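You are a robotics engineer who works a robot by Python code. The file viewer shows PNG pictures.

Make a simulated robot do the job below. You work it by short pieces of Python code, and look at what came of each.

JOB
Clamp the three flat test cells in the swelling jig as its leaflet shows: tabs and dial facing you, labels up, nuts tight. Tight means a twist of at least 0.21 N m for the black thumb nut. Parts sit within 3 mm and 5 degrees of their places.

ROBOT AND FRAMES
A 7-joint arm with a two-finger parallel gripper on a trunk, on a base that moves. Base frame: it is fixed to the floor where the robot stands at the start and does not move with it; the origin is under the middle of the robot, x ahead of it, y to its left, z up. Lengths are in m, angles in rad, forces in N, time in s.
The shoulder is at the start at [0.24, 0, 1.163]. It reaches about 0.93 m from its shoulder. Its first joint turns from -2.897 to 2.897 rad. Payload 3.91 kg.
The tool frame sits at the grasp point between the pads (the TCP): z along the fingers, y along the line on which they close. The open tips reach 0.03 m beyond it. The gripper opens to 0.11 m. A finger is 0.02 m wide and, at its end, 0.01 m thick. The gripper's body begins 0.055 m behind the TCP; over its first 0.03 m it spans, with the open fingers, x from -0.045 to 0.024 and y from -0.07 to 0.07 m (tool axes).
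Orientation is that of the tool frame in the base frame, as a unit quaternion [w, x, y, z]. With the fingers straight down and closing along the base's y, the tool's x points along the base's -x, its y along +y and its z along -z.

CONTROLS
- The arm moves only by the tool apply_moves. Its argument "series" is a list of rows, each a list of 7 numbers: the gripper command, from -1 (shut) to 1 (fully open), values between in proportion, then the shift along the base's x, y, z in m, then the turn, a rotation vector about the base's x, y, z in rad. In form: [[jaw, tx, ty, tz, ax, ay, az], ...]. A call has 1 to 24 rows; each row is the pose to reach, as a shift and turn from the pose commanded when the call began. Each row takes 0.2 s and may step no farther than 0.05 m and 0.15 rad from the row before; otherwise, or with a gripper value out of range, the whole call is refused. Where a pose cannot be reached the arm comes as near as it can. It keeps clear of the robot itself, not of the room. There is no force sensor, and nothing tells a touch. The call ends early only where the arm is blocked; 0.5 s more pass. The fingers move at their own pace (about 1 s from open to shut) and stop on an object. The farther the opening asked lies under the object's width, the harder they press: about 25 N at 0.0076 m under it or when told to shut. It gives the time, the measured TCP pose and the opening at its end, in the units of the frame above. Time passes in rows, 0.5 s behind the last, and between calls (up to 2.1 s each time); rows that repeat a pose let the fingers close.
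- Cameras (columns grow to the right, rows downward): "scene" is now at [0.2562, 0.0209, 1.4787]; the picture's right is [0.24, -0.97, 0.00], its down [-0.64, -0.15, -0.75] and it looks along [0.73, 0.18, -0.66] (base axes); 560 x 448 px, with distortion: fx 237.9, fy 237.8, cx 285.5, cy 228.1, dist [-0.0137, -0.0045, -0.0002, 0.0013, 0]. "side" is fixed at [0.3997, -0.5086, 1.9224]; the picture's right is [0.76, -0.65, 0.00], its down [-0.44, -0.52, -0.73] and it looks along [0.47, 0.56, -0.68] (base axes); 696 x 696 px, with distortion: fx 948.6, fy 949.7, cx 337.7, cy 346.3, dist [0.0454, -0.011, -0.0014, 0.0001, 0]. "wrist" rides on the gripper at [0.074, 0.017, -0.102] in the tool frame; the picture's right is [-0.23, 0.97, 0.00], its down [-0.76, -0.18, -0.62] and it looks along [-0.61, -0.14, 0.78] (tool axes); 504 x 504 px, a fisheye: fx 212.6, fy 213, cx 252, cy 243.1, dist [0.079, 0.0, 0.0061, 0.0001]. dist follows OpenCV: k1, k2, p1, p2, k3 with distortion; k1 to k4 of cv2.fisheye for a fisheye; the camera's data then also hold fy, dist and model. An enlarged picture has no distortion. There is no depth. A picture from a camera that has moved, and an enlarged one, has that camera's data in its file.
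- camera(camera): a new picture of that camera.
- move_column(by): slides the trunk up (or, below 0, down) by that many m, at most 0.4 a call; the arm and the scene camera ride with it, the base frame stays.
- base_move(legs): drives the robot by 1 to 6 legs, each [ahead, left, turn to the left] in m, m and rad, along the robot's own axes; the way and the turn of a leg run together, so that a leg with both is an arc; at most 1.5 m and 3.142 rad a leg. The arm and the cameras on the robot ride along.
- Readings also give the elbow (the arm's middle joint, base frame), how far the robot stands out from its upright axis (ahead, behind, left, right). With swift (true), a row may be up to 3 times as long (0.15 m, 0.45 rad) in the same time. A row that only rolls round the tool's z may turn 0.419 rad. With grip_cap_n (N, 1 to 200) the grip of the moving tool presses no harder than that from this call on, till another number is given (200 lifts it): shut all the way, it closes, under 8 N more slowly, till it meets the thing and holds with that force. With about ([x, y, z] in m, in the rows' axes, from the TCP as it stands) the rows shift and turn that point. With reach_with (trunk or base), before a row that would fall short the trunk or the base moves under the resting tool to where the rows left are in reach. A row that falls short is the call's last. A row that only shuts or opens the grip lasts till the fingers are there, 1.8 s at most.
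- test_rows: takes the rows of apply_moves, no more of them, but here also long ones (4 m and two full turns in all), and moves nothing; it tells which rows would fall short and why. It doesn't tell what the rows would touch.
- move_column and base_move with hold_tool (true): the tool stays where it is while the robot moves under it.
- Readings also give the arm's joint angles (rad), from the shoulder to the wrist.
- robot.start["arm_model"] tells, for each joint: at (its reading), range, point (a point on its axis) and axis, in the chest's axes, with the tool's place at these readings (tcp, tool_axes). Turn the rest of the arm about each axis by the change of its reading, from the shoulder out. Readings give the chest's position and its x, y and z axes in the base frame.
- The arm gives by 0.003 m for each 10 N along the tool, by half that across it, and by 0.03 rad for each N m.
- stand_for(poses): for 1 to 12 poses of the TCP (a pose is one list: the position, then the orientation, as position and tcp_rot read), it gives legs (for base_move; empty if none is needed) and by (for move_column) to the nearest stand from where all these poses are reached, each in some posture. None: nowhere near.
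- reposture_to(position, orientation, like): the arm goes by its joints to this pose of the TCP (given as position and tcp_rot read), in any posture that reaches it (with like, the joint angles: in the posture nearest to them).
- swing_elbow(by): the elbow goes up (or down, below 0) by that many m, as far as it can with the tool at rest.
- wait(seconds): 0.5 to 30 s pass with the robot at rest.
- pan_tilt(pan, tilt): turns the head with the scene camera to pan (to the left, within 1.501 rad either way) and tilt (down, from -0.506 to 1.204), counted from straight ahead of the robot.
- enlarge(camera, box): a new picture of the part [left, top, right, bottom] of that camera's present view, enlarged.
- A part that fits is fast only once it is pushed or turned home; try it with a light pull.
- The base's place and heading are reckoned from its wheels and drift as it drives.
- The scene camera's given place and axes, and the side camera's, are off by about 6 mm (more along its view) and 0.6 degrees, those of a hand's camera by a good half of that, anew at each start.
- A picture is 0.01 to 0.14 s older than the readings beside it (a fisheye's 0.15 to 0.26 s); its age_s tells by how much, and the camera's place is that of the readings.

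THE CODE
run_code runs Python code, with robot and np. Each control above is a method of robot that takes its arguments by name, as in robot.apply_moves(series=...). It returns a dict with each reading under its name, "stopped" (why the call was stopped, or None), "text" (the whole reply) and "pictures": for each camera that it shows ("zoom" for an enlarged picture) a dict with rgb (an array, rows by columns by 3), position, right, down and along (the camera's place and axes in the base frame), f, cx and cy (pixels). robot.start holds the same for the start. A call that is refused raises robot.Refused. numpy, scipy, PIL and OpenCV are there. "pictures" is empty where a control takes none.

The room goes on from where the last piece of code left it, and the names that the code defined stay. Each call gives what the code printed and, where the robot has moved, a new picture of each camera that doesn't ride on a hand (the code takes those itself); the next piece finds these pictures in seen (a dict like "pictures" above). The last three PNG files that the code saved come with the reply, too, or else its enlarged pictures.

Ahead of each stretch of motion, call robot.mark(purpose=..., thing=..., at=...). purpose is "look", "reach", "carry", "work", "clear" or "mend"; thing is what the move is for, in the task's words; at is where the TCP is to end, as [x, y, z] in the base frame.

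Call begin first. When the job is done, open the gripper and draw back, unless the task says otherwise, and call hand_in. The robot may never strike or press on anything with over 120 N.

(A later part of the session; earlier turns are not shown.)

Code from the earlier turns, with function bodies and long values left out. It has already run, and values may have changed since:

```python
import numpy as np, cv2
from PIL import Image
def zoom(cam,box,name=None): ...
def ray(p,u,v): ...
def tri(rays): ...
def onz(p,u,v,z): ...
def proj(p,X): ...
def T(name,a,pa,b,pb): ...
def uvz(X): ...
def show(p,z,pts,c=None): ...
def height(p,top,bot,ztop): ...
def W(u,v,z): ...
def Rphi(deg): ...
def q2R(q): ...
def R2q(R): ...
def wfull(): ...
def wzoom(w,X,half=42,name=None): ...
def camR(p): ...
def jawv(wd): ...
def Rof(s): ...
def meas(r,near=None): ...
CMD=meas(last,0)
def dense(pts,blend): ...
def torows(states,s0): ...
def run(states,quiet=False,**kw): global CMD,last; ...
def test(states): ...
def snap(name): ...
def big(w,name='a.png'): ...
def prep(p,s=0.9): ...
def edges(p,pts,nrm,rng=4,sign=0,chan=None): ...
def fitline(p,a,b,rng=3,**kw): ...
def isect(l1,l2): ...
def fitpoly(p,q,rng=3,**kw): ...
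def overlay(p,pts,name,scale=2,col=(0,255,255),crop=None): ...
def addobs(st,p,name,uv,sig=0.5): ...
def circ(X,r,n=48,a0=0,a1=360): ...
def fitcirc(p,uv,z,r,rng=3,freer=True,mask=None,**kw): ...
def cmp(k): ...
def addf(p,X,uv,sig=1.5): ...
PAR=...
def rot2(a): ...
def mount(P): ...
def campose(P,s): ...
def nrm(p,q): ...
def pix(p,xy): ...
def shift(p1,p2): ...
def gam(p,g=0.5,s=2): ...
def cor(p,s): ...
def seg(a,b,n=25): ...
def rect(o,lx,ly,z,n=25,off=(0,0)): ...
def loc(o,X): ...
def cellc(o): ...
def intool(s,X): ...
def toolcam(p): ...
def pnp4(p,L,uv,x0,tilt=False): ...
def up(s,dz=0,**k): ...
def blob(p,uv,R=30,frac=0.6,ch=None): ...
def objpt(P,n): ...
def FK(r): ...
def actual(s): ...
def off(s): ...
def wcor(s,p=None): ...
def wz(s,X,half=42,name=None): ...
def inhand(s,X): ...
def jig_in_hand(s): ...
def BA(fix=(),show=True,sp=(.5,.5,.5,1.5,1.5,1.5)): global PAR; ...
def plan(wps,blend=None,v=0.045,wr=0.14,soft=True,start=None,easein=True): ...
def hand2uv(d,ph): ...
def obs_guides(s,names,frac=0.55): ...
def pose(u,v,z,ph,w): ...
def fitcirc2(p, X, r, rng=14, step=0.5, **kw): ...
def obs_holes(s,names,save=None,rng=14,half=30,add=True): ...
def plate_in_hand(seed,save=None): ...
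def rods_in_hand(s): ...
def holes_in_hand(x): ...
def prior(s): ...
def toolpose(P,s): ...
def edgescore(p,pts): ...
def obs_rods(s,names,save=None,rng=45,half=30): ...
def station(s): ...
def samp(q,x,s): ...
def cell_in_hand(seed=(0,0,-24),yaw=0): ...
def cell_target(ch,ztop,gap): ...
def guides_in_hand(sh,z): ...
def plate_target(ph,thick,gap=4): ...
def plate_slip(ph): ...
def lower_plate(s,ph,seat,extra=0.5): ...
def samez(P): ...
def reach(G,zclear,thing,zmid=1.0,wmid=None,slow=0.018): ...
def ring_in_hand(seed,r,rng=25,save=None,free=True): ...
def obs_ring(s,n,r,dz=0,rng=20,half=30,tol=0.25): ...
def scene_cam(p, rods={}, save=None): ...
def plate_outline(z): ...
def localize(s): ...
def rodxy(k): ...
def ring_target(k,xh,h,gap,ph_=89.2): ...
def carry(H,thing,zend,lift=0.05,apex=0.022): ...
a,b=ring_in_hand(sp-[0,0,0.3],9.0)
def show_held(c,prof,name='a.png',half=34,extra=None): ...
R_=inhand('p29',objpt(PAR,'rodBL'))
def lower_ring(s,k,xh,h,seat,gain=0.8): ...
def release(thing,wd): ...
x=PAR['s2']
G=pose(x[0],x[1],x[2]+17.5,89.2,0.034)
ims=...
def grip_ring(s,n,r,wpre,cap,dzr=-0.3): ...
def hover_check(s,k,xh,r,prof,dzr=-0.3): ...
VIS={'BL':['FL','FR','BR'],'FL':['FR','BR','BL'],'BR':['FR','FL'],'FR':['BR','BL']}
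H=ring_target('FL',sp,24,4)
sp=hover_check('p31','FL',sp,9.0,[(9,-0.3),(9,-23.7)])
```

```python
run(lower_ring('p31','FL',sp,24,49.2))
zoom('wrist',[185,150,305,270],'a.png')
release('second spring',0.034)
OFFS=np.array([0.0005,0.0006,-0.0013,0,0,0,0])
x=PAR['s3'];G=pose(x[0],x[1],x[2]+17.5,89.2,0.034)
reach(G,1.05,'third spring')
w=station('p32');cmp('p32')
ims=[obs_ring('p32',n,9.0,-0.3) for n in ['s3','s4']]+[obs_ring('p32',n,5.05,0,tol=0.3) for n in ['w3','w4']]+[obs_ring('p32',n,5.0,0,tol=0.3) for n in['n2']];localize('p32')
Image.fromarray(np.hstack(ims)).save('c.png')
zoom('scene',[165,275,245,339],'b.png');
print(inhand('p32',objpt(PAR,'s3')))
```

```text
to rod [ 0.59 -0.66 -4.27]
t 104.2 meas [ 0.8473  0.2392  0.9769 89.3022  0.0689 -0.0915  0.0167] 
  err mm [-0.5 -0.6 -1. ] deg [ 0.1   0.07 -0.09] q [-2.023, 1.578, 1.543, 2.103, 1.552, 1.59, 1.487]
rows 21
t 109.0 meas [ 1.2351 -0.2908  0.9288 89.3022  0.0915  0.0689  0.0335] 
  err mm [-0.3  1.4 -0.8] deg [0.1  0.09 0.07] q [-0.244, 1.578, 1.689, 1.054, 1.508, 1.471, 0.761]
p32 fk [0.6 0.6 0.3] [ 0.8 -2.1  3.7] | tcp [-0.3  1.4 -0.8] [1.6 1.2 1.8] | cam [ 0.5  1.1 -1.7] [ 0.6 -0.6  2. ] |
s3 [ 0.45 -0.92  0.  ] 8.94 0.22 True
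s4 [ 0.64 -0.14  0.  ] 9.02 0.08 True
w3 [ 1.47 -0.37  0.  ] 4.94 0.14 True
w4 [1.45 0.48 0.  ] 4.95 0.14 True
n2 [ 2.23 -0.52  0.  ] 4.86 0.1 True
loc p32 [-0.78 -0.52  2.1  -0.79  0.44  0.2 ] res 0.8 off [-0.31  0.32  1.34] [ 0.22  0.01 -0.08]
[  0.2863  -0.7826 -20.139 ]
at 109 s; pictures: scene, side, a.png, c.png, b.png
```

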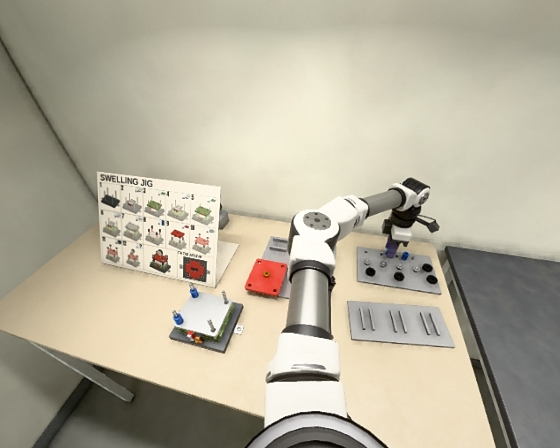

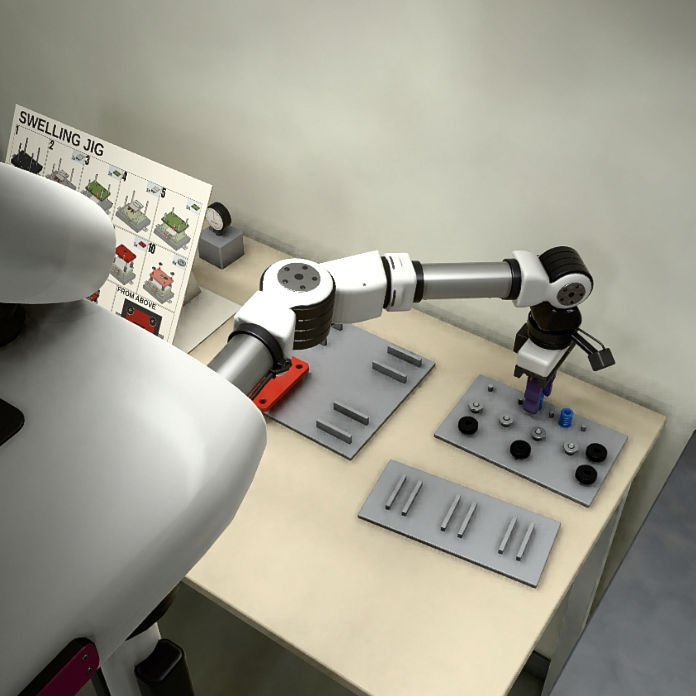

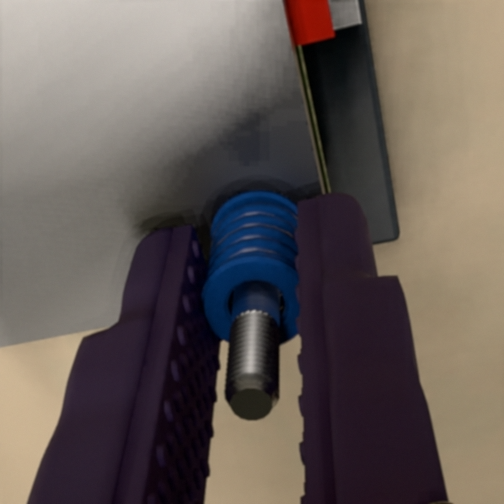

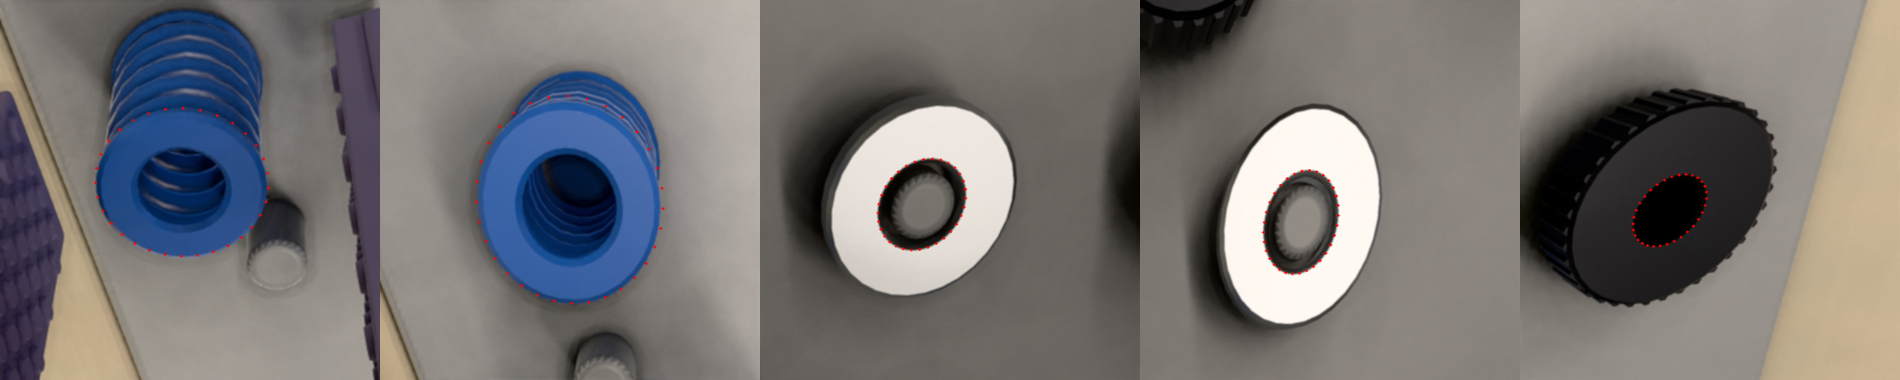

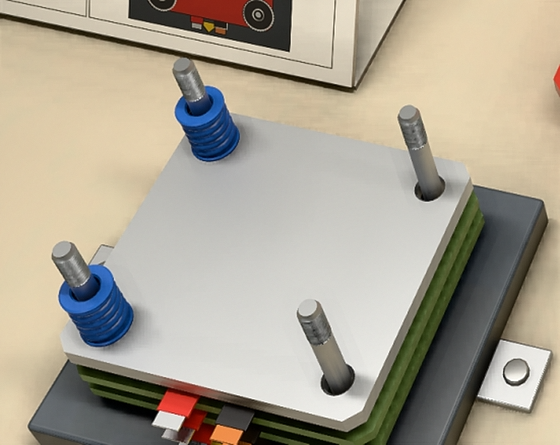

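```python
def grip_ring(s,n,r,wpre,cap,ztop,dzr=-0.3):
    x=inhand(s,objpt(PAR,n));t=CMD.copy();t[:2]+=hand2uv(x,CMD[3])[:2]/1e3*0.7
    dz=x[2]-ztop
    if abs(dz)>0.5: t[2]+=dz/1e3*0.8;x[2]-=dz*0.8
    run([up(t,w=wpre),up(t,w=0)],grip_cap_n=cap)
    a,b=ring_in_hand([0,0,x[2]+dzr],r);return (a+b)/2-[0,0,dzr]
VIS={'BL':['FL','FR','BR'],'FL':['FR','BR','BL'],'BR':['FR'],'FR':['BR']}
def hover_check(s,k,xh,r,prof,dzr=-0.3,red=True):
    station(s);cmp(s)
    obs_rods(s,['rod'+j for j in VIS[k]],'c.png',25)
    if red and k[1]=='R': obs_holes(s,['redFL','redBL','redFR','redBR'],'b.png')
    localize(s)
    a,b=ring_in_hand(np.array(xh)+[0,0,dzr],r);xh=(a+b)/2-[0,0,dzr]
    R_=inhand(s,objpt(PAR,'rod'+k));print('rod in hand',R_,'part',xh)
    show_held(xh,prof,extra=np.vstack([circ((R_+[0,0,-z])/1e3,0.004,20) for z in (18.5,)]),half=42)
    return xh
sp=grip_ring('p32','s3',9.0,0.028,15,-18)
OJ=np.array([-0.3,0.6,-1.3,0.0])
H=ring_target('BR',sp,24,4);carry(H,'third spring',0.978)
sp=hover_check('p33','BR',sp,9.0,[(9,-0.3),(9,-23.7)])
```

```text
t 110.3 meas [ 1.2347 -0.293   0.9264 89.3022  0.0689 -0.0915  0.0167] 
  err mm [-1.2 -1.  -1.5] deg [ 0.1   0.07 -0.09] q [-0.244, 1.574, 1.691, 1.054, 1.51, 1.468, 0.761]
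ring: at seed z [  2.44  -0.71 -18.73] r 9.18 by size [  0.97  -0.28 -16.38] fit 0.08
rows 16
t 113.8 meas [ 0.9211  0.1484  1.0292 89.3022  0.0689 -0.0915  0.0167] 
  err mm [-0.8  1.2 -2.1] deg [ 0.1   0.07 -0.09] q [-1.761, 1.662, 1.438, 2.14, 1.424, 1.632, 1.18]
p33 fk [ 0.4  0.9 -0.7] [ 1.4 -1.6  1.7] | tcp [-0.8  1.2 -2.1] [ 1.2 -1.6  1.8] | cam [ 0.3  1.8 -2.3] [ 1.2 -0.5  3.5] |
rodFR [-4.6 -4.1] 2.96 0.14 10.9 True
redFL [-0.9 -1.3] 5.75 0.1 True
redBL [-1.2 -1.4] 5.68 0.16 True
redFR [-0.4 -1.2] 5.72 0.05 True
redBR [-0.4 -1.2] 5.66 0.14 True
loc p33 [-0.22  0.18  0.56 -0.54  0.94  0.25] res 0.8 off [ 0.26  1.16 -1.13] [ 0.11  0.06 -0.03]
ring: at seed z [  1.72  -0.53 -17.56] r 9.13 by size [  0.71  -0.23 -15.94] fit 0.16
rod in hand [  1.0839   0.0763 -45.4308] part [  1.2179  -0.3816 -16.4483]
at 114 s; pictures: scene, side, c.png, b.png, a.png
```

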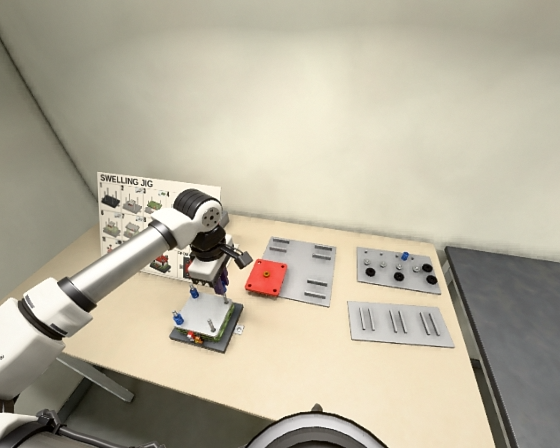

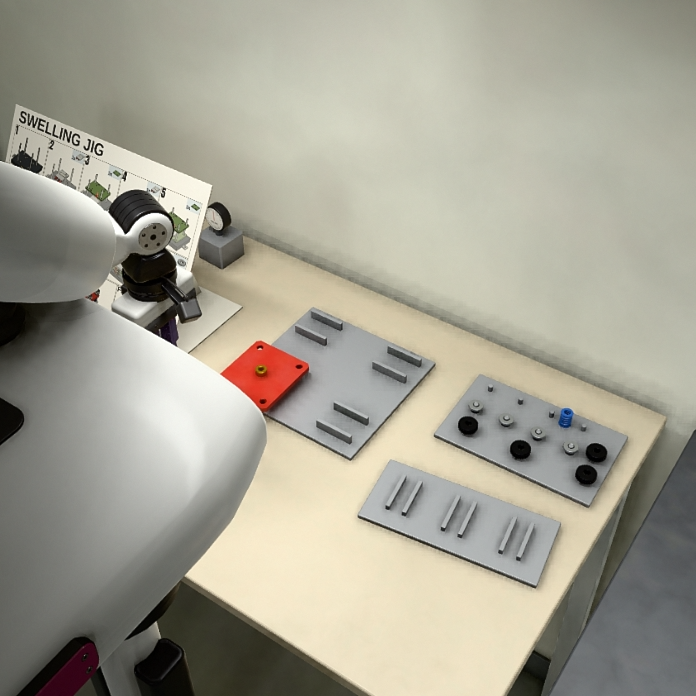

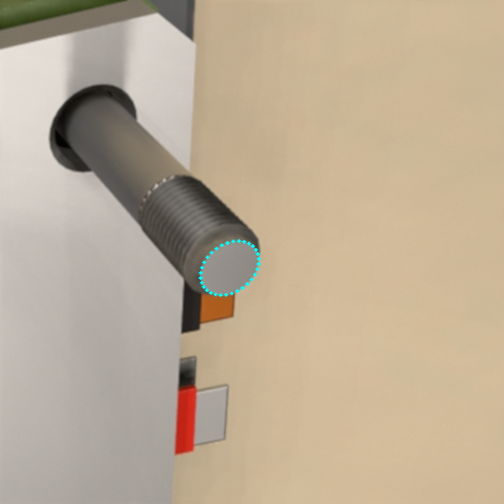

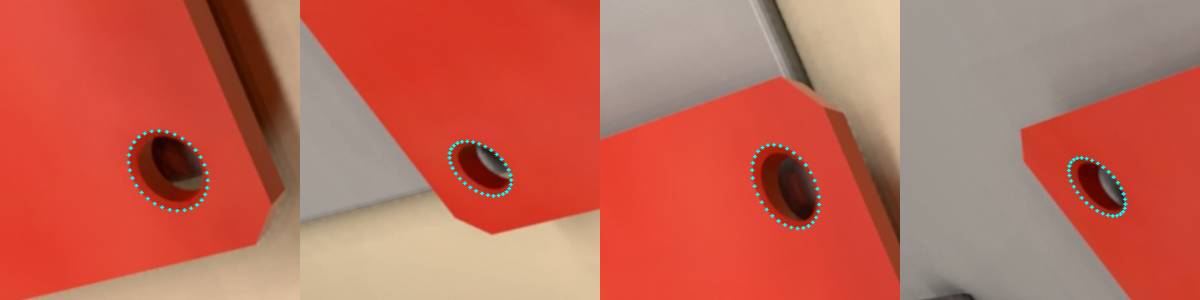

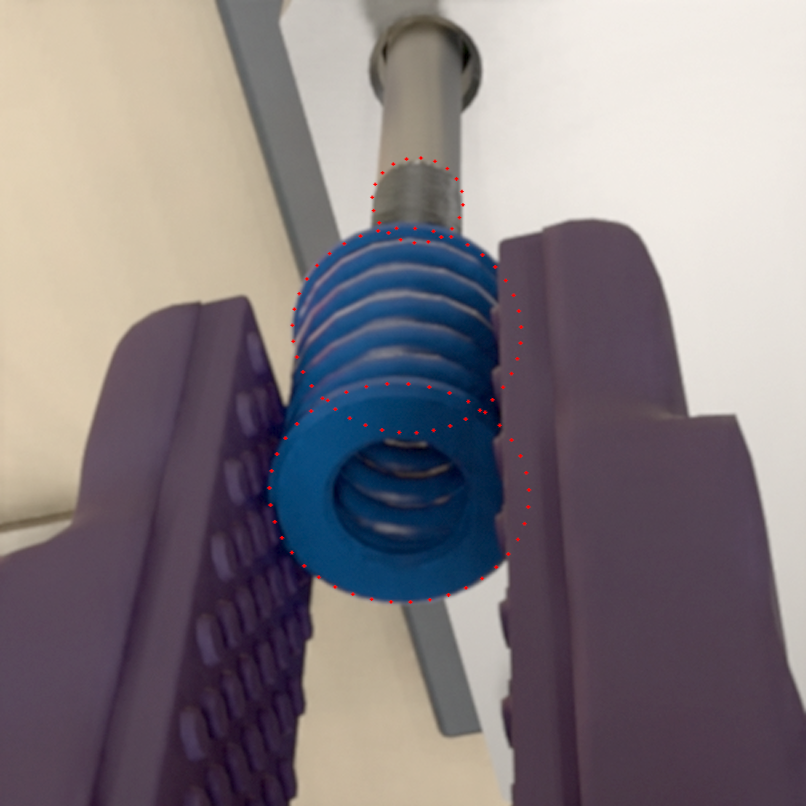

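```python
sp=np.array([0.8,-0.2,-15.9])
run(lower_ring('p33','BR',sp,24,49.2))
zoom('wrist',[185,150,305,270],'a.png')
release('third spring',0.034)
OFFS=np.array([0.0002,0.0005,-0.0003,0,0,0,0])
x=PAR['s4'];G=pose(x[0],x[1],x[2]+18,89.2,0.034)
reach(G,1.05,'fourth spring')
w=station('p34');cmp('p34')
ims=[obs_ring('p34',n,9.0,-0.3) for n in ['s4']]+[obs_ring('p34',n,5.05,0,tol=0.3) for n in ['w4']]+[obs_ring('p34',n,5.0,0,tol=0.3) for n in['n3','n4']];localize('p34')
Image.fromarray(np.hstack(ims)).save('c.png')
zoom('scene',[165,275,245,339],'b.png');
print(inhand('p34',objpt(PAR,'s4')))
```

```text
to rod [ 0.28  0.28 -5.53]
t 115.7 meas [ 0.9211  0.1477  0.976  89.3022  0.0689 -0.0915  0.0167] 
  err mm [-0.6  0.2 -0.6] deg [ 0.1   0.07 -0.09] q [-1.765, 1.587, 1.548, 2.159, 1.546, 1.58, 1.173]
rows 20
t 120.8 meas [ 1.2256 -0.3422  0.9291 89.3022  0.0689 -0.0915  0.0336] 
  err mm [-1.6  0.  -0.1] deg [ 0.1   0.07 -0.09] q [-0.14, 1.573, 1.689, 0.998, 1.506, 1.473, 0.712]
p34 fk [-0.3  0.4  0.2] [ 0.9 -0.9  4.5] | tcp [-1.6  0.  -0.1] [ 1.2 -1.6  1.8] | cam [-0.3  0.2 -0.8] [-0.7 -1.2  4.5] |
s4 [-0.15  1.44  0.  ] 9.06 0.12 True
w4 [-0.74  0.91  0.  ] 5.09 0.14 True
n3 [-0.97  0.5   0.  ] 4.97 0.12 True
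n4 [-0.49  0.6   0.  ] 4.99 0.14 True
loc p34 [ 0.55 -0.39 -1.37 -0.2   0.05 -0.81] res 0.8 off [ 0.17 -0.15 -1.59] [ 0.21  0.04 -0.05]
[  0.636   -0.0135 -16.7112]
at 121 s; pictures: scene, side, a.png, c.png, b.png
```

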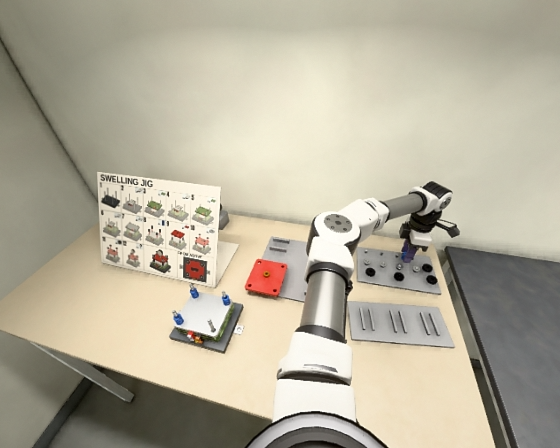

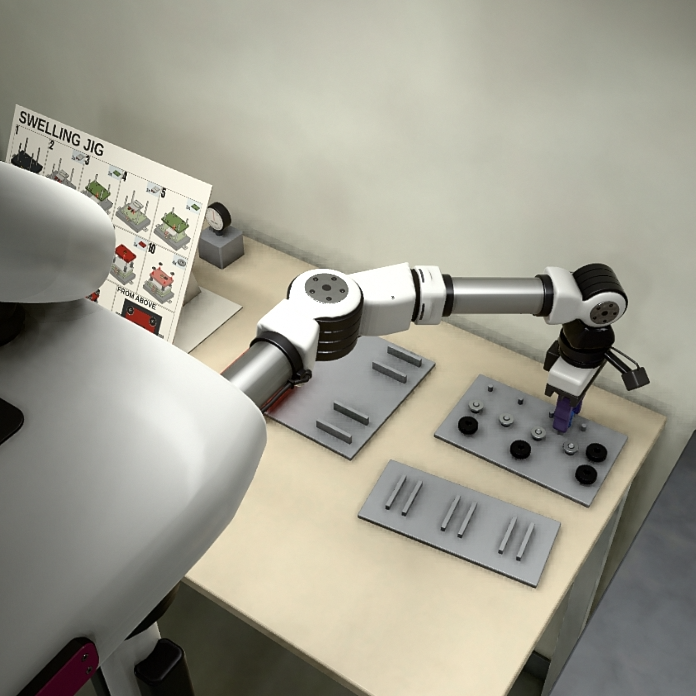

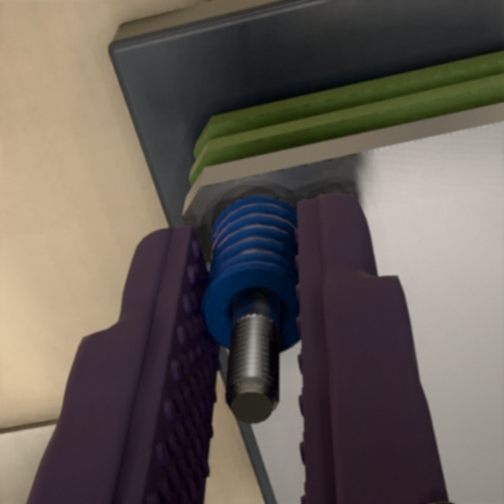

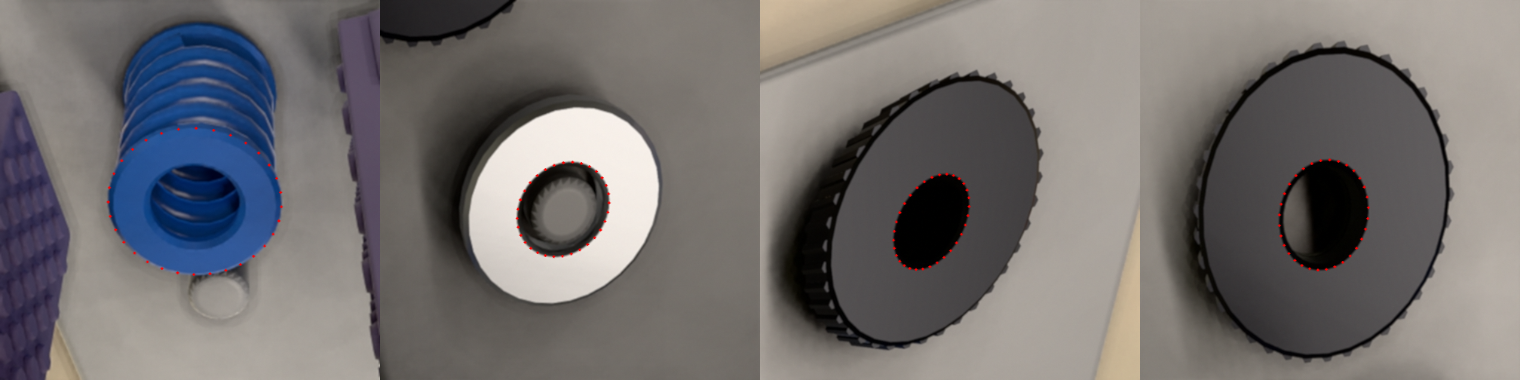

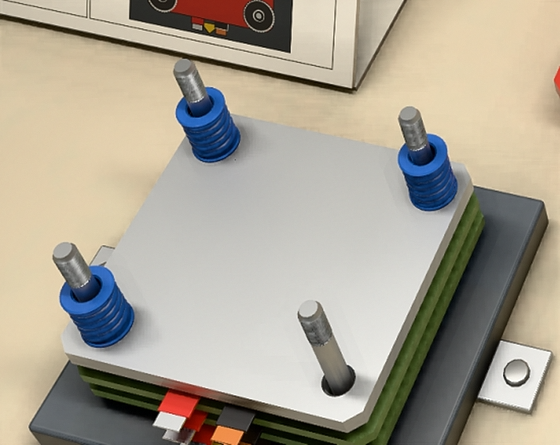

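```python
sp=grip_ring('p34','s4',9.0,0.028,15,-16.8)
OJ=np.array([-0.2,0.7,-1.3,0.0])
H=ring_target('FR',sp,24,4);carry(H,'fourth spring',0.978)
sp=hover_check('p35','FR',sp,9.0,[(9,-0.3),(9,-23.7)])
```

```text
t 122.0 meas [ 1.2263 -0.3419  0.9289 89.3022  0.0689 -0.0915  0.0172] 
  err mm [-1.  -0.2 -0.3] deg [ 0.1   0.07 -0.09] q [-0.143, 1.573, 1.689, 1.004, 1.508, 1.471, 0.71]
ring: at seed z [ -0.07  -0.1  -17.01] r 8.9 by size [  0.69  -0.33 -18.25] fit 0.1
rows 18
t 125.9 meas [ 0.8449  0.1512  1.0304 89.3022  0.0689 -0.0915  0.0172] 
  err mm [-1.2  1.5 -1. ] deg [ 0.1   0.07 -0.09] q [-1.993, 1.648, 1.393, 2.316, 1.396, 1.648, 1.232]
p35 fk [-1.2  1.2 -1.5] [ 2.8 -1.3  2.8] | tcp [-1.2  1.5 -1. ] [ 1.2 -1.6  1.8] | cam [-0.5  2.4 -1.3] [ 0.4 -3.6  3.5] |
rodBR [12.  -1.3] 2.94 0.11 12.2 True
redFL [8.1 3. ] 5.64 0.25 True
redBL [8.  1.6] 5.71 0.14 True
redFR [8.5 4.1] 5.63 0.23 True
redBR [6.  0.7] 4.72 0.01 False
loc p35 [ 0.79 -0.41  1.09 -0.79  0.51 -1.45] res 1.1 off [-0.55  0.61 -0.14] [ 0.07  0.12 -0.03]
ring: at seed z [  0.43  -0.2  -17.63] r 9.05 by size [  0.06  -0.09 -17.03] fit 0.12
rod in hand [  0.3009  -0.5459 -46.4954] part [  0.2481  -0.1447 -17.0313]
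at 126 s; pictures: scene, side, c.png, b.png, a.png
```

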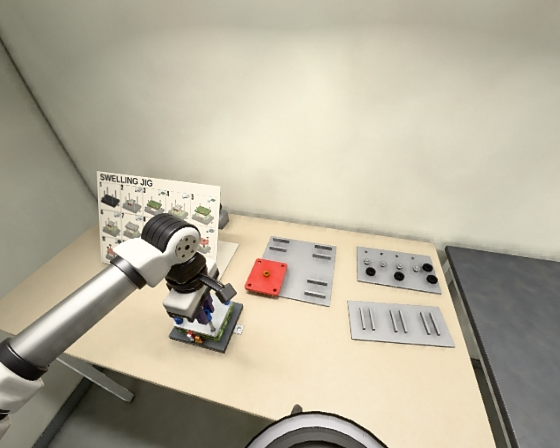

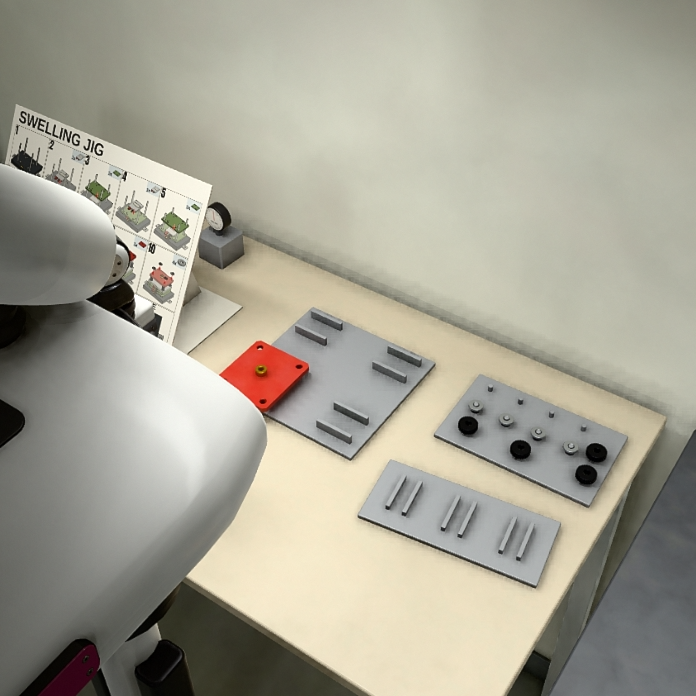

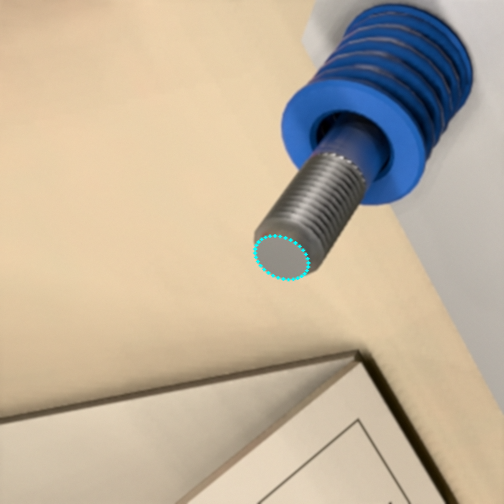

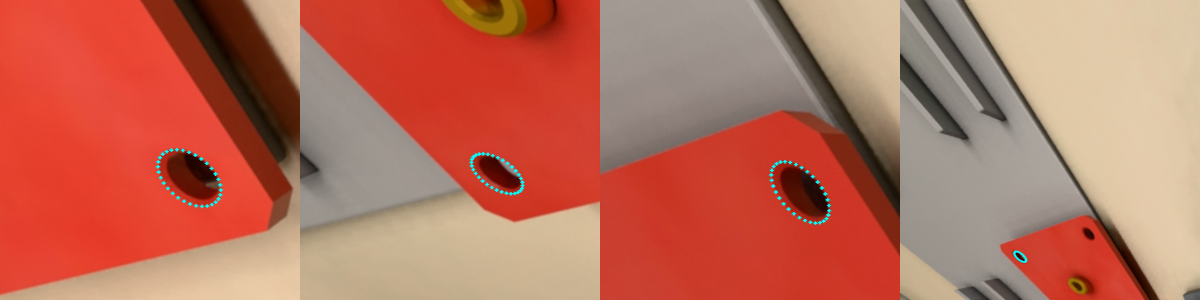

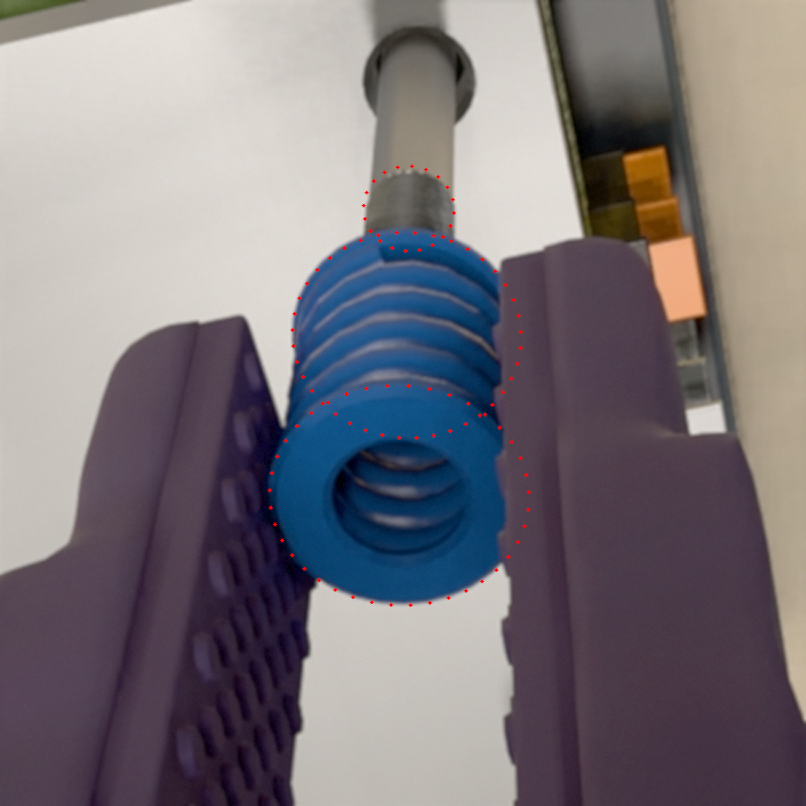

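```python
run(lower_ring('p35','FR',sp,24,49.2))
zoom('wrist',[185,150,305,270],'a.png')
release('fourth spring',0.036)
OFFS=np.array([-0.0002,0.0007,-0.0012,0,0,0,0])
g=PAR['red'];G=pose(g[0],g[1],g[2]-8+30,180+g[3],0.11)
robot.mark(purpose='reach',thing='red plate',at=W(*G[:3]).tolist())
st=plan([up(CMD,z=1.05,w=0.05),up(G,z=1.02),up(G,0.02)],[0.03,0.05],soft=False)
st=st+plan([G],v=0.012,start=st[-1],easein=False)
print(len(st));run(st)
w=station('p36');cmp('p36')
obs_holes('p36',['redFL','redFR','redBL','redBR'],'c.png',25);localize('p36')
g=PAR['red'];print(inhand('p36',W(*g[:3])/1e3),g[3]-actual('p36')[3])
wz('p36',W(g[0],g[1],g[2]+5)/1e3,30,'b.png');
```

```text
to rod [ 0.05 -0.4  -5.46]
t 127.8 meas [ 0.8454  0.1498  0.9765 89.3022 -0.0915 -0.0689  0.0172] 
  err mm [-1.   0.1 -0.2] deg [ 0.1  -0.09 -0.07] q [-1.993, 1.588, 1.536, 2.335, 1.536, 1.583, 1.225]
18
t 132.4 meas [  1.0456   0.0769   0.9322 178.85     0.0969  -0.1299   0.108 ] 
  err mm [-0.7 -0.8 -1.3] deg [-0.1   0.1  -0.13] q [-1.339, 1.684, 1.737, 1.906, 1.52, 1.375, -0.548]
p36 fk [-0.8 -0.  -1.8] [ 1.2 -3.5  0. ] | tcp [-0.7 -0.8 -1.3] [ 1.7 -2.3 -1.7] | cam [-1.3 -0.1 -2.1] [ 1.  -4.2  0.6] |
redFL [-2.1 -4.2] 5.71 0.11 True
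redFR [-5.2 -4. ] 5.71 0.12 True
redBL [-0.9 -0.6] 5.71 0.15 True
redBR [-6.6  0.4] 5.71 0.12 True
loc p36 [ 0.16 -0.35  0.72 -0.02  0.17 -0.38] res 0.1 off [-0.76 -0.39 -1.05] [-0.02  0.07 -0.19]
[ -0.4682  -1.072  -22.1489] -179.9796728740649
at 132 s; pictures: scene, side, a.png, c.png, b.png
```

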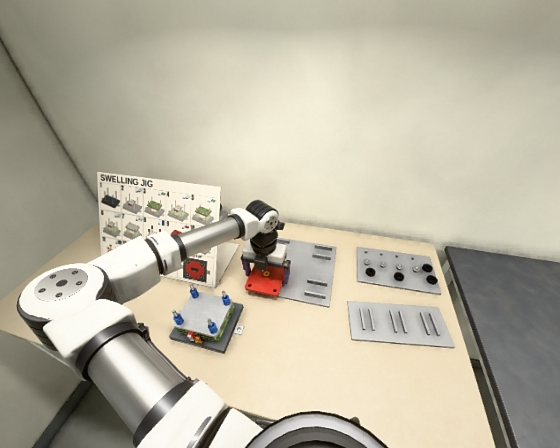

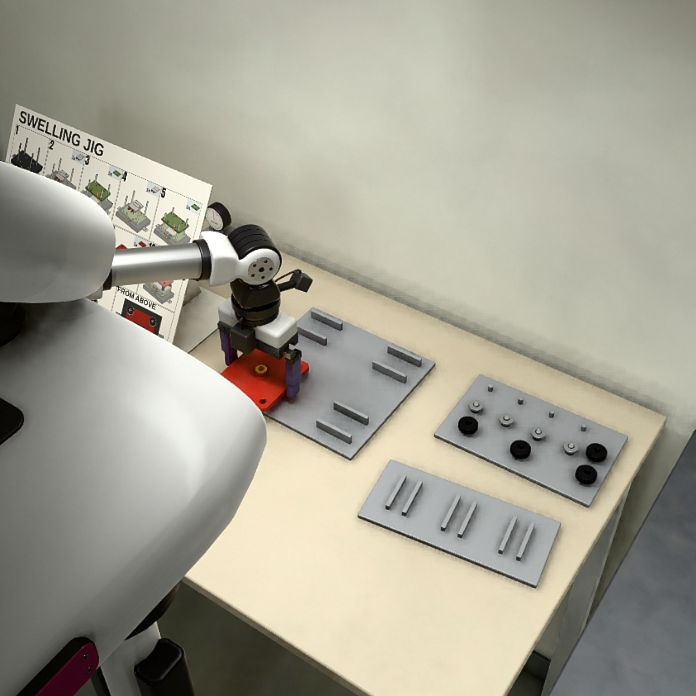

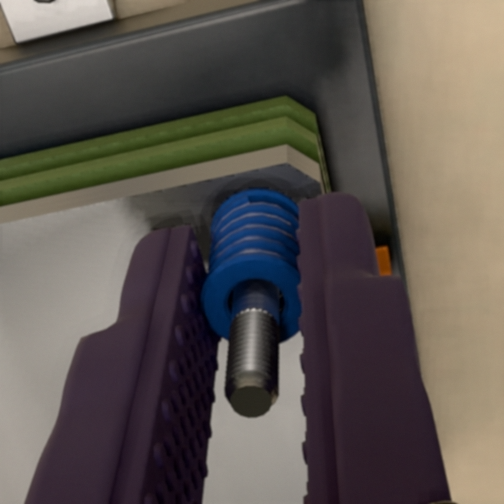

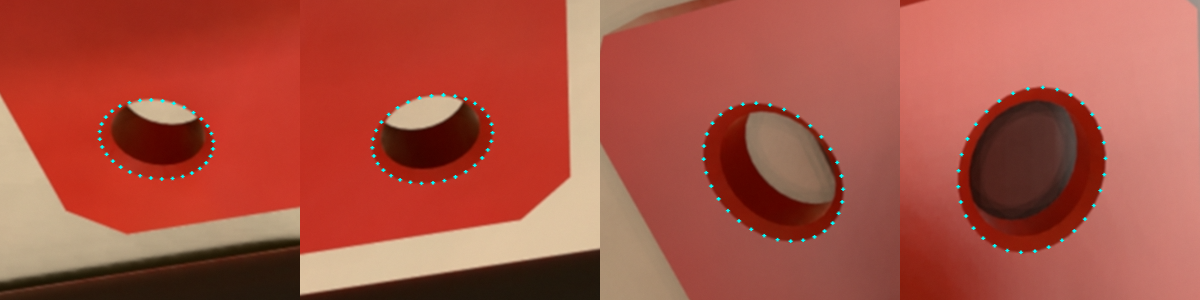

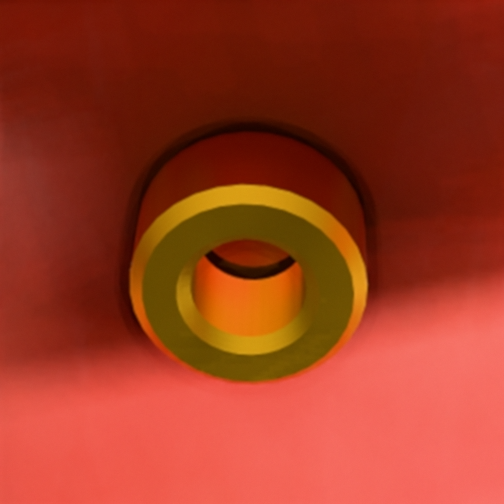

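```python
t=up(CMD,0,w=0.108);t[0]+=0.0004;t[1]+=0.0008
run([t,up(t,w=0)],grip_cap_n=40)
ph=plate_in_hand(np.array([0,0,-22.1]))
H=plate_target(ph,8,4.5);H[0]+=0.0003;print(H)
robot.mark(purpose='carry',thing='red plate',at=W(H[0],H[1],0.990).tolist())
st=plan([up(CMD,z=1.055,ph=165),up(H,0.03),H],[0.04,0.025])
print(len(st));run(st)
w=station('p37');cmp('p37')
ph=plate_in_hand(ph[:3],'a.png')
print(rods_in_hand('p37')-holes_in_hand(ph),off('p37'))
X=objpt(PAR,'rodFR');p=wz('p37',X,30);overlay(p,proj(cor(p,'p37'),circ(X,0.00295,32)),'c.png')
zoom('scene',[150,265,250,345],'b.png');
```

```text
t 133.7 meas [  1.0459   0.0782   0.9323 178.85     0.0969  -0.1299   0.1018] 
  err mm [-0.8 -0.3 -1.2] deg [-0.1   0.1  -0.13] q [-1.339, 1.684, 1.737, 1.902, 1.518, 1.375, -0.545]
plate in hand [ -0.06   0.01 -21.05   0.05   0.08  -0.22] res 0.1
[ 0.8851  0.1947  1.0203 88.9004  0.      0.      0.    ]
15
t 137.1 meas [ 0.8845  0.1946  1.0188 88.9807 -0.1141  0.344   0.1018] 
  err mm [-0.5 -0.1 -1.5] deg [ 0.08 -0.11  0.34] q [-1.899, 1.635, 1.456, 2.128, 1.452, 1.639, 1.339]
p37 fk [-0.8  0.3 -2.2] [-2.   5.6  1. ] | tcp [-0.5 -0.1 -1.5] [-2.   6.   1.4] | cam [-0.9  1.3 -1.7] [-1.   4.5  3.3] |
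plate in hand [ -0.06  -0.01 -21.04   0.06   0.13  -0.21] res 0.16
[[  0.163   -0.8654 -12.9205]
 [  0.3476  -0.8641 -12.316 ]
 [  0.3475  -0.6436 -12.4594]
 [  0.1629  -0.645  -13.0639]] [-0.0008  0.0003 -0.0018  0.0558 -0.1129  0.3228  0.    ]
at 137 s; pictures: scene, side, a.png, c.png, b.png
```

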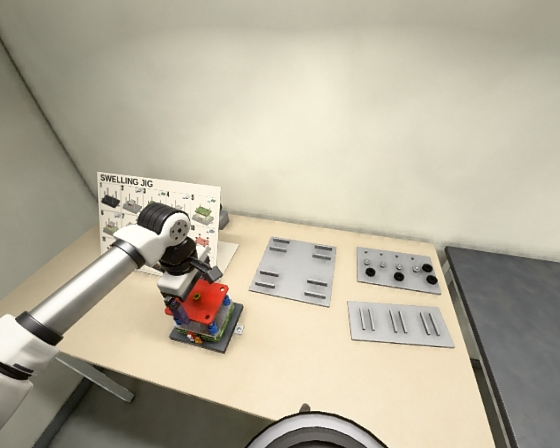

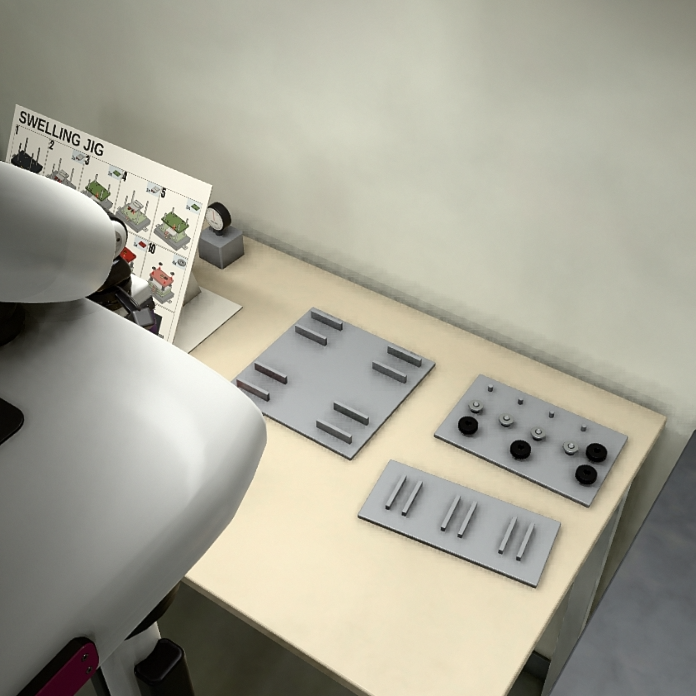

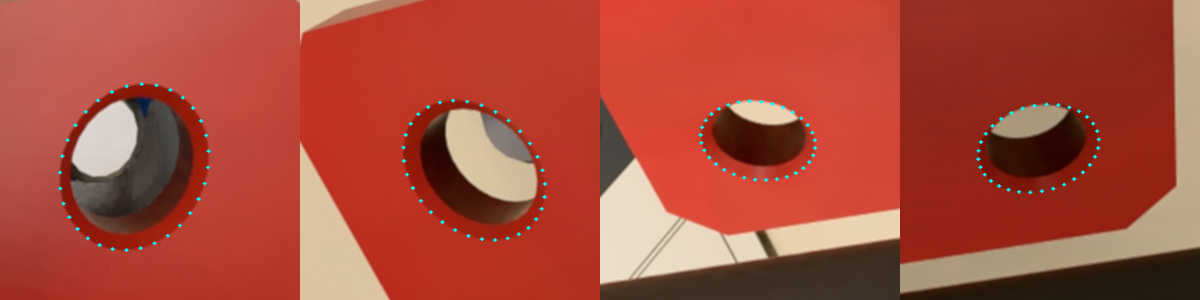

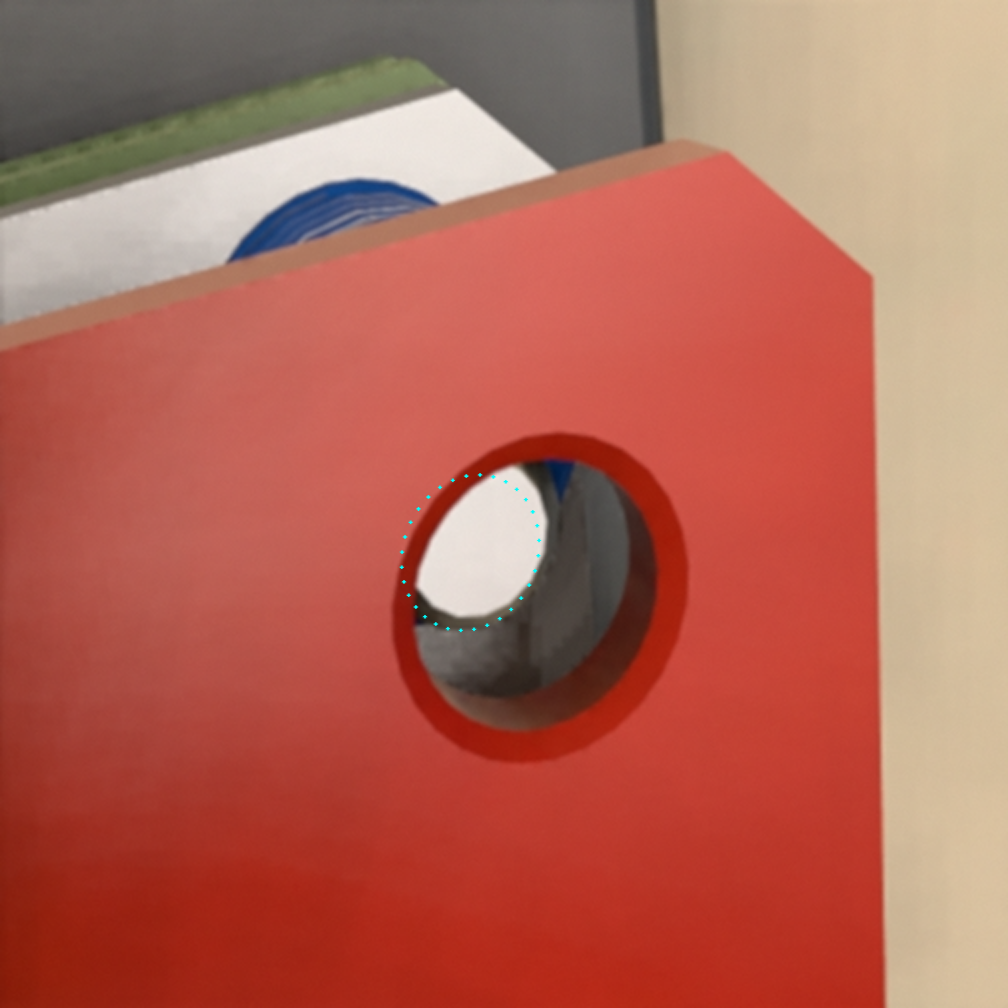

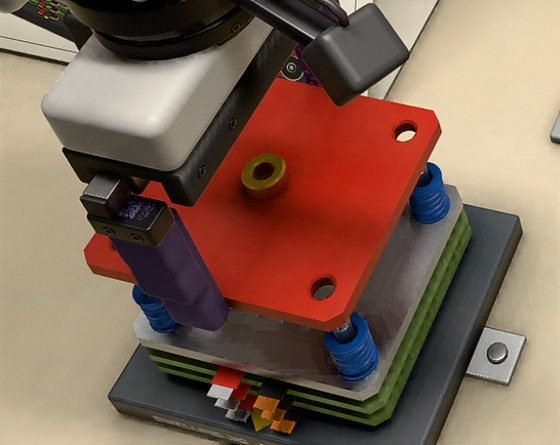

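```python
addobs('p37',p,'rodFR',proj(cor(p,'p37'),X)[0]+[3.5,-6],1.5);localize('p37')
d=(rods_in_hand('p37')-holes_in_hand(ph));dd=hand2uv(d.mean(0),CMD[3]);print(d)
t=CMD.copy();t[:2]+=dd[:2]/1e3;t[3]+=0.1;e=up(t,(dd[2]-17.2-1.0)/1e3)
run([up(t,-0.003),up(t,-0.007),up(t,-0.011),up(t,-0.018),up(e,0.005),up(e,0.001),e])
w=station('p38');cmp('p38')
obs_rods('p38',['rodFR','rodBR','rodBL','rodFL'],'c.png',30);localize('p38')
zoom('wrist',[130,90,340,300],'a.png')
zoom('scene',[160,275,240,339],'b.png');
print(rods_in_hand('p38')-holes_in_hand(ph))
```

```text
loc p37 [ 0.23  0.44  0.06  0.08 -0.05  0.01] res 0.1 off [-0.5   0.63 -1.76] [ 0.06 -0.11  0.32]
[[ -0.2023  -0.5278 -12.973 ]
 [ -0.0184  -0.5264 -12.3734]
 [ -0.0185  -0.3069 -12.523 ]
 [ -0.2023  -0.3083 -13.1226]]
t 138.7 meas [ 0.8851  0.1947  0.9883 88.9807 -0.1604  0.0231  0.1018] 
  err mm [-0.4  0.2 -1. ] deg [-0.02 -0.16  0.02] q [-1.902, 1.599, 1.517, 2.138, 1.518, 1.599, 1.337]
p38 fk [-0.1  0.8 -0.3] [-0.5 -2.   0.2] | tcp [-0.4  0.2 -1. ] [-2.8  0.4 -0.3] | cam [ 0.3  0.3 -0.5] [-3.3 -0.5  1.7] |
rodFR [-0.5  0.1] 2.97 0.2 34.2 True
rodBR [ 4.6 -1.6] 2.97 0.12 17.2 True
rodBL [ 19.1 -30.1] 2.73 0.12 3.5 False
rodFL [  4.9 -30.5] 2.81 0.0 0.0 False
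loc p38 [ 0.09 -0.11  0.57 -0.05 -0.1   0.2 ] res 0.1 off [-0.06  0.71 -0.05] [ 0.02 -0.03 -0.12]
[[-0.2002  0.5811 16.6201]
 [-0.1062  0.5813 16.6376]
 [-0.1058  0.6933 16.3589]
 [-0.1998  0.6931 16.3414]]
at 139 s; pictures: scene, side, a.png, b.png
```

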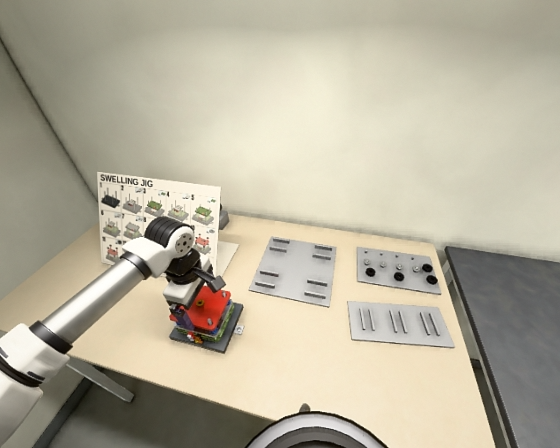

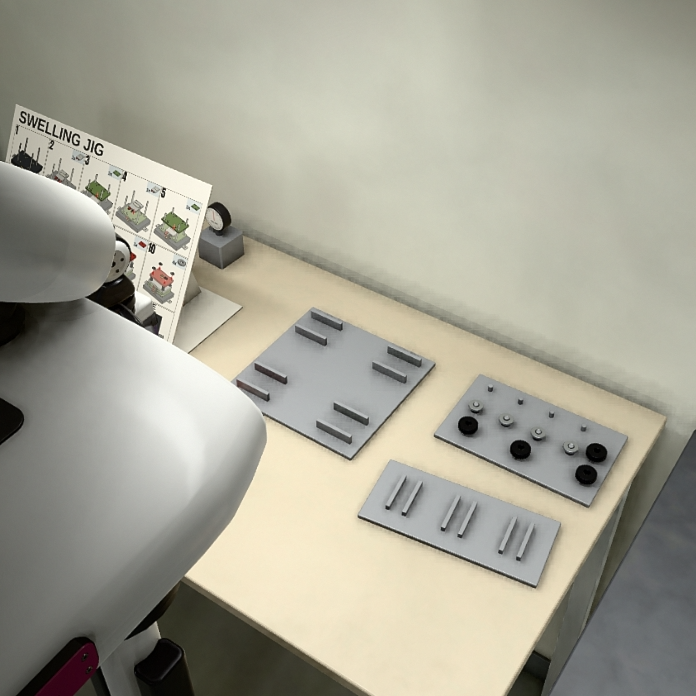

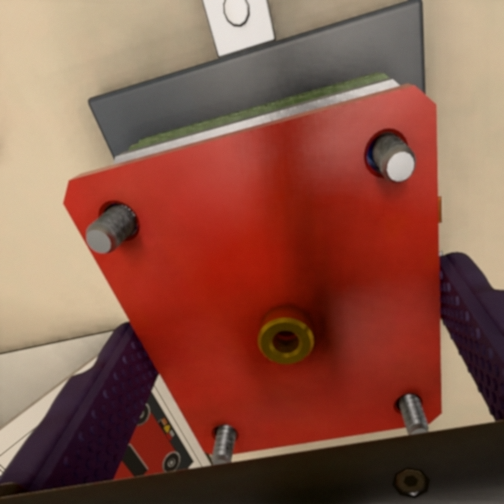

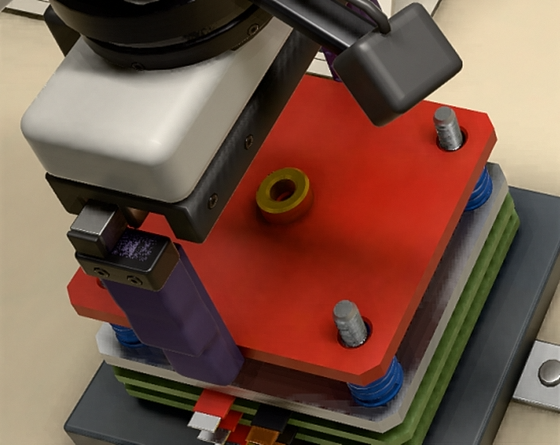

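```python
BA(show=['mount','jig','w1','w2','w3','w4','n1','n2','n3','n4'])
robot.mark(purpose='clear',thing='red plate',at=W(CMD[0],CMD[1],1.03).tolist())
t=up(CMD,-0.0004);run([t,up(t,w=0.11)],quiet=True)
OFFS=np.array([0.0002,0.0005,-0.0010,0,0,0,0])
x=PAR['w2'];G=pose(x[0],x[1],x[2]+24.8,89.2,0.036)
reach(G,1.05,'first washer')
w=station('p39');cmp('p39');big(w)
ims=[obs_ring('p39',n,5.05,0,tol=0.3) for n in ['w2','w3','w4']]+[obs_ring('p39',n,5.0,0,tol=0.3) for n in['n2']];localize('p39')
Image.fromarray(np.hstack(ims)).save('c.png')
zoom('scene',[160,270,245,338],'b.png');
print(inhand('p39',objpt(PAR,'w2')))
```

```text
mount [-3.44  3.2   4.19  1.29 -4.47 -2.96] +- [0.2 0.1 0.6 0.5 0.6 0.6]
jig [884.76 195.14 984.62  -0.84] +- [0.1 0.2 0.6 0. ]
w1 [1179.72 -219.16  898.23] +- [0.3 0.3 0.7]
w2 [1180.19 -269.21  898.25] +- [0.3 0.3 0.6]
w3 [1180.95 -319.47  898.25] +- [0.3 0.2 0.6]
w4 [1181.65 -369.46  898.18] +- [0.3 0.2 0.6]
n1 [1137.63 -228.42  901.26] +- [0.4 0.3 0.7]
n2 [1137.86 -312.09  901.24] +- [0.2 0.2 0.6]
n3 [1146.69 -407.37  901.32] +- [0.3 0.2 0.7]
n4 [1191.93 -403.64  901.33] +- [0.3 0.3 0.7]
cost 119.7 rms 0.48 bad []
rows 19
t 143.8 meas [ 1.1799 -0.2705  0.9228 89.3929  0.      0.      0.036 ] 
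  err mm [-0.1 -0.8 -1.3] deg [0.19 0.   0.  ] q [-0.421, 1.592, 1.7, 1.391, 1.529, 1.447, 0.6]
p39 fk [ 0.2  1.4 -0.4] [ 0.8 -2.4  5.1] | tcp [-0.1 -0.8 -1.3] [0.  0.  3.4] | cam [ 0.2  2.  -1. ] [ 0.  -1.1  5.1] |
w2 [-0.65  1.03  0.  ] 5.1 0.13 True
w3 [0.24 0.74 0.  ] 5.09 0.13 True
w4 [0.35 0.29 0.  ] 5.08 0.13 True
n2 [-0.21  0.78  0.  ] 4.99 0.11 True
loc p39 [ 0.49 -0.54 -0.81  1.56  0.15 -3.84] res 4.4 off [ 0.49  0.79 -1.72] [ 0.07  0.13 -0.15]
[ -0.352    0.3547 -24.0786]
at 144 s; pictures: scene, side, a.png, c.png, b.png
```

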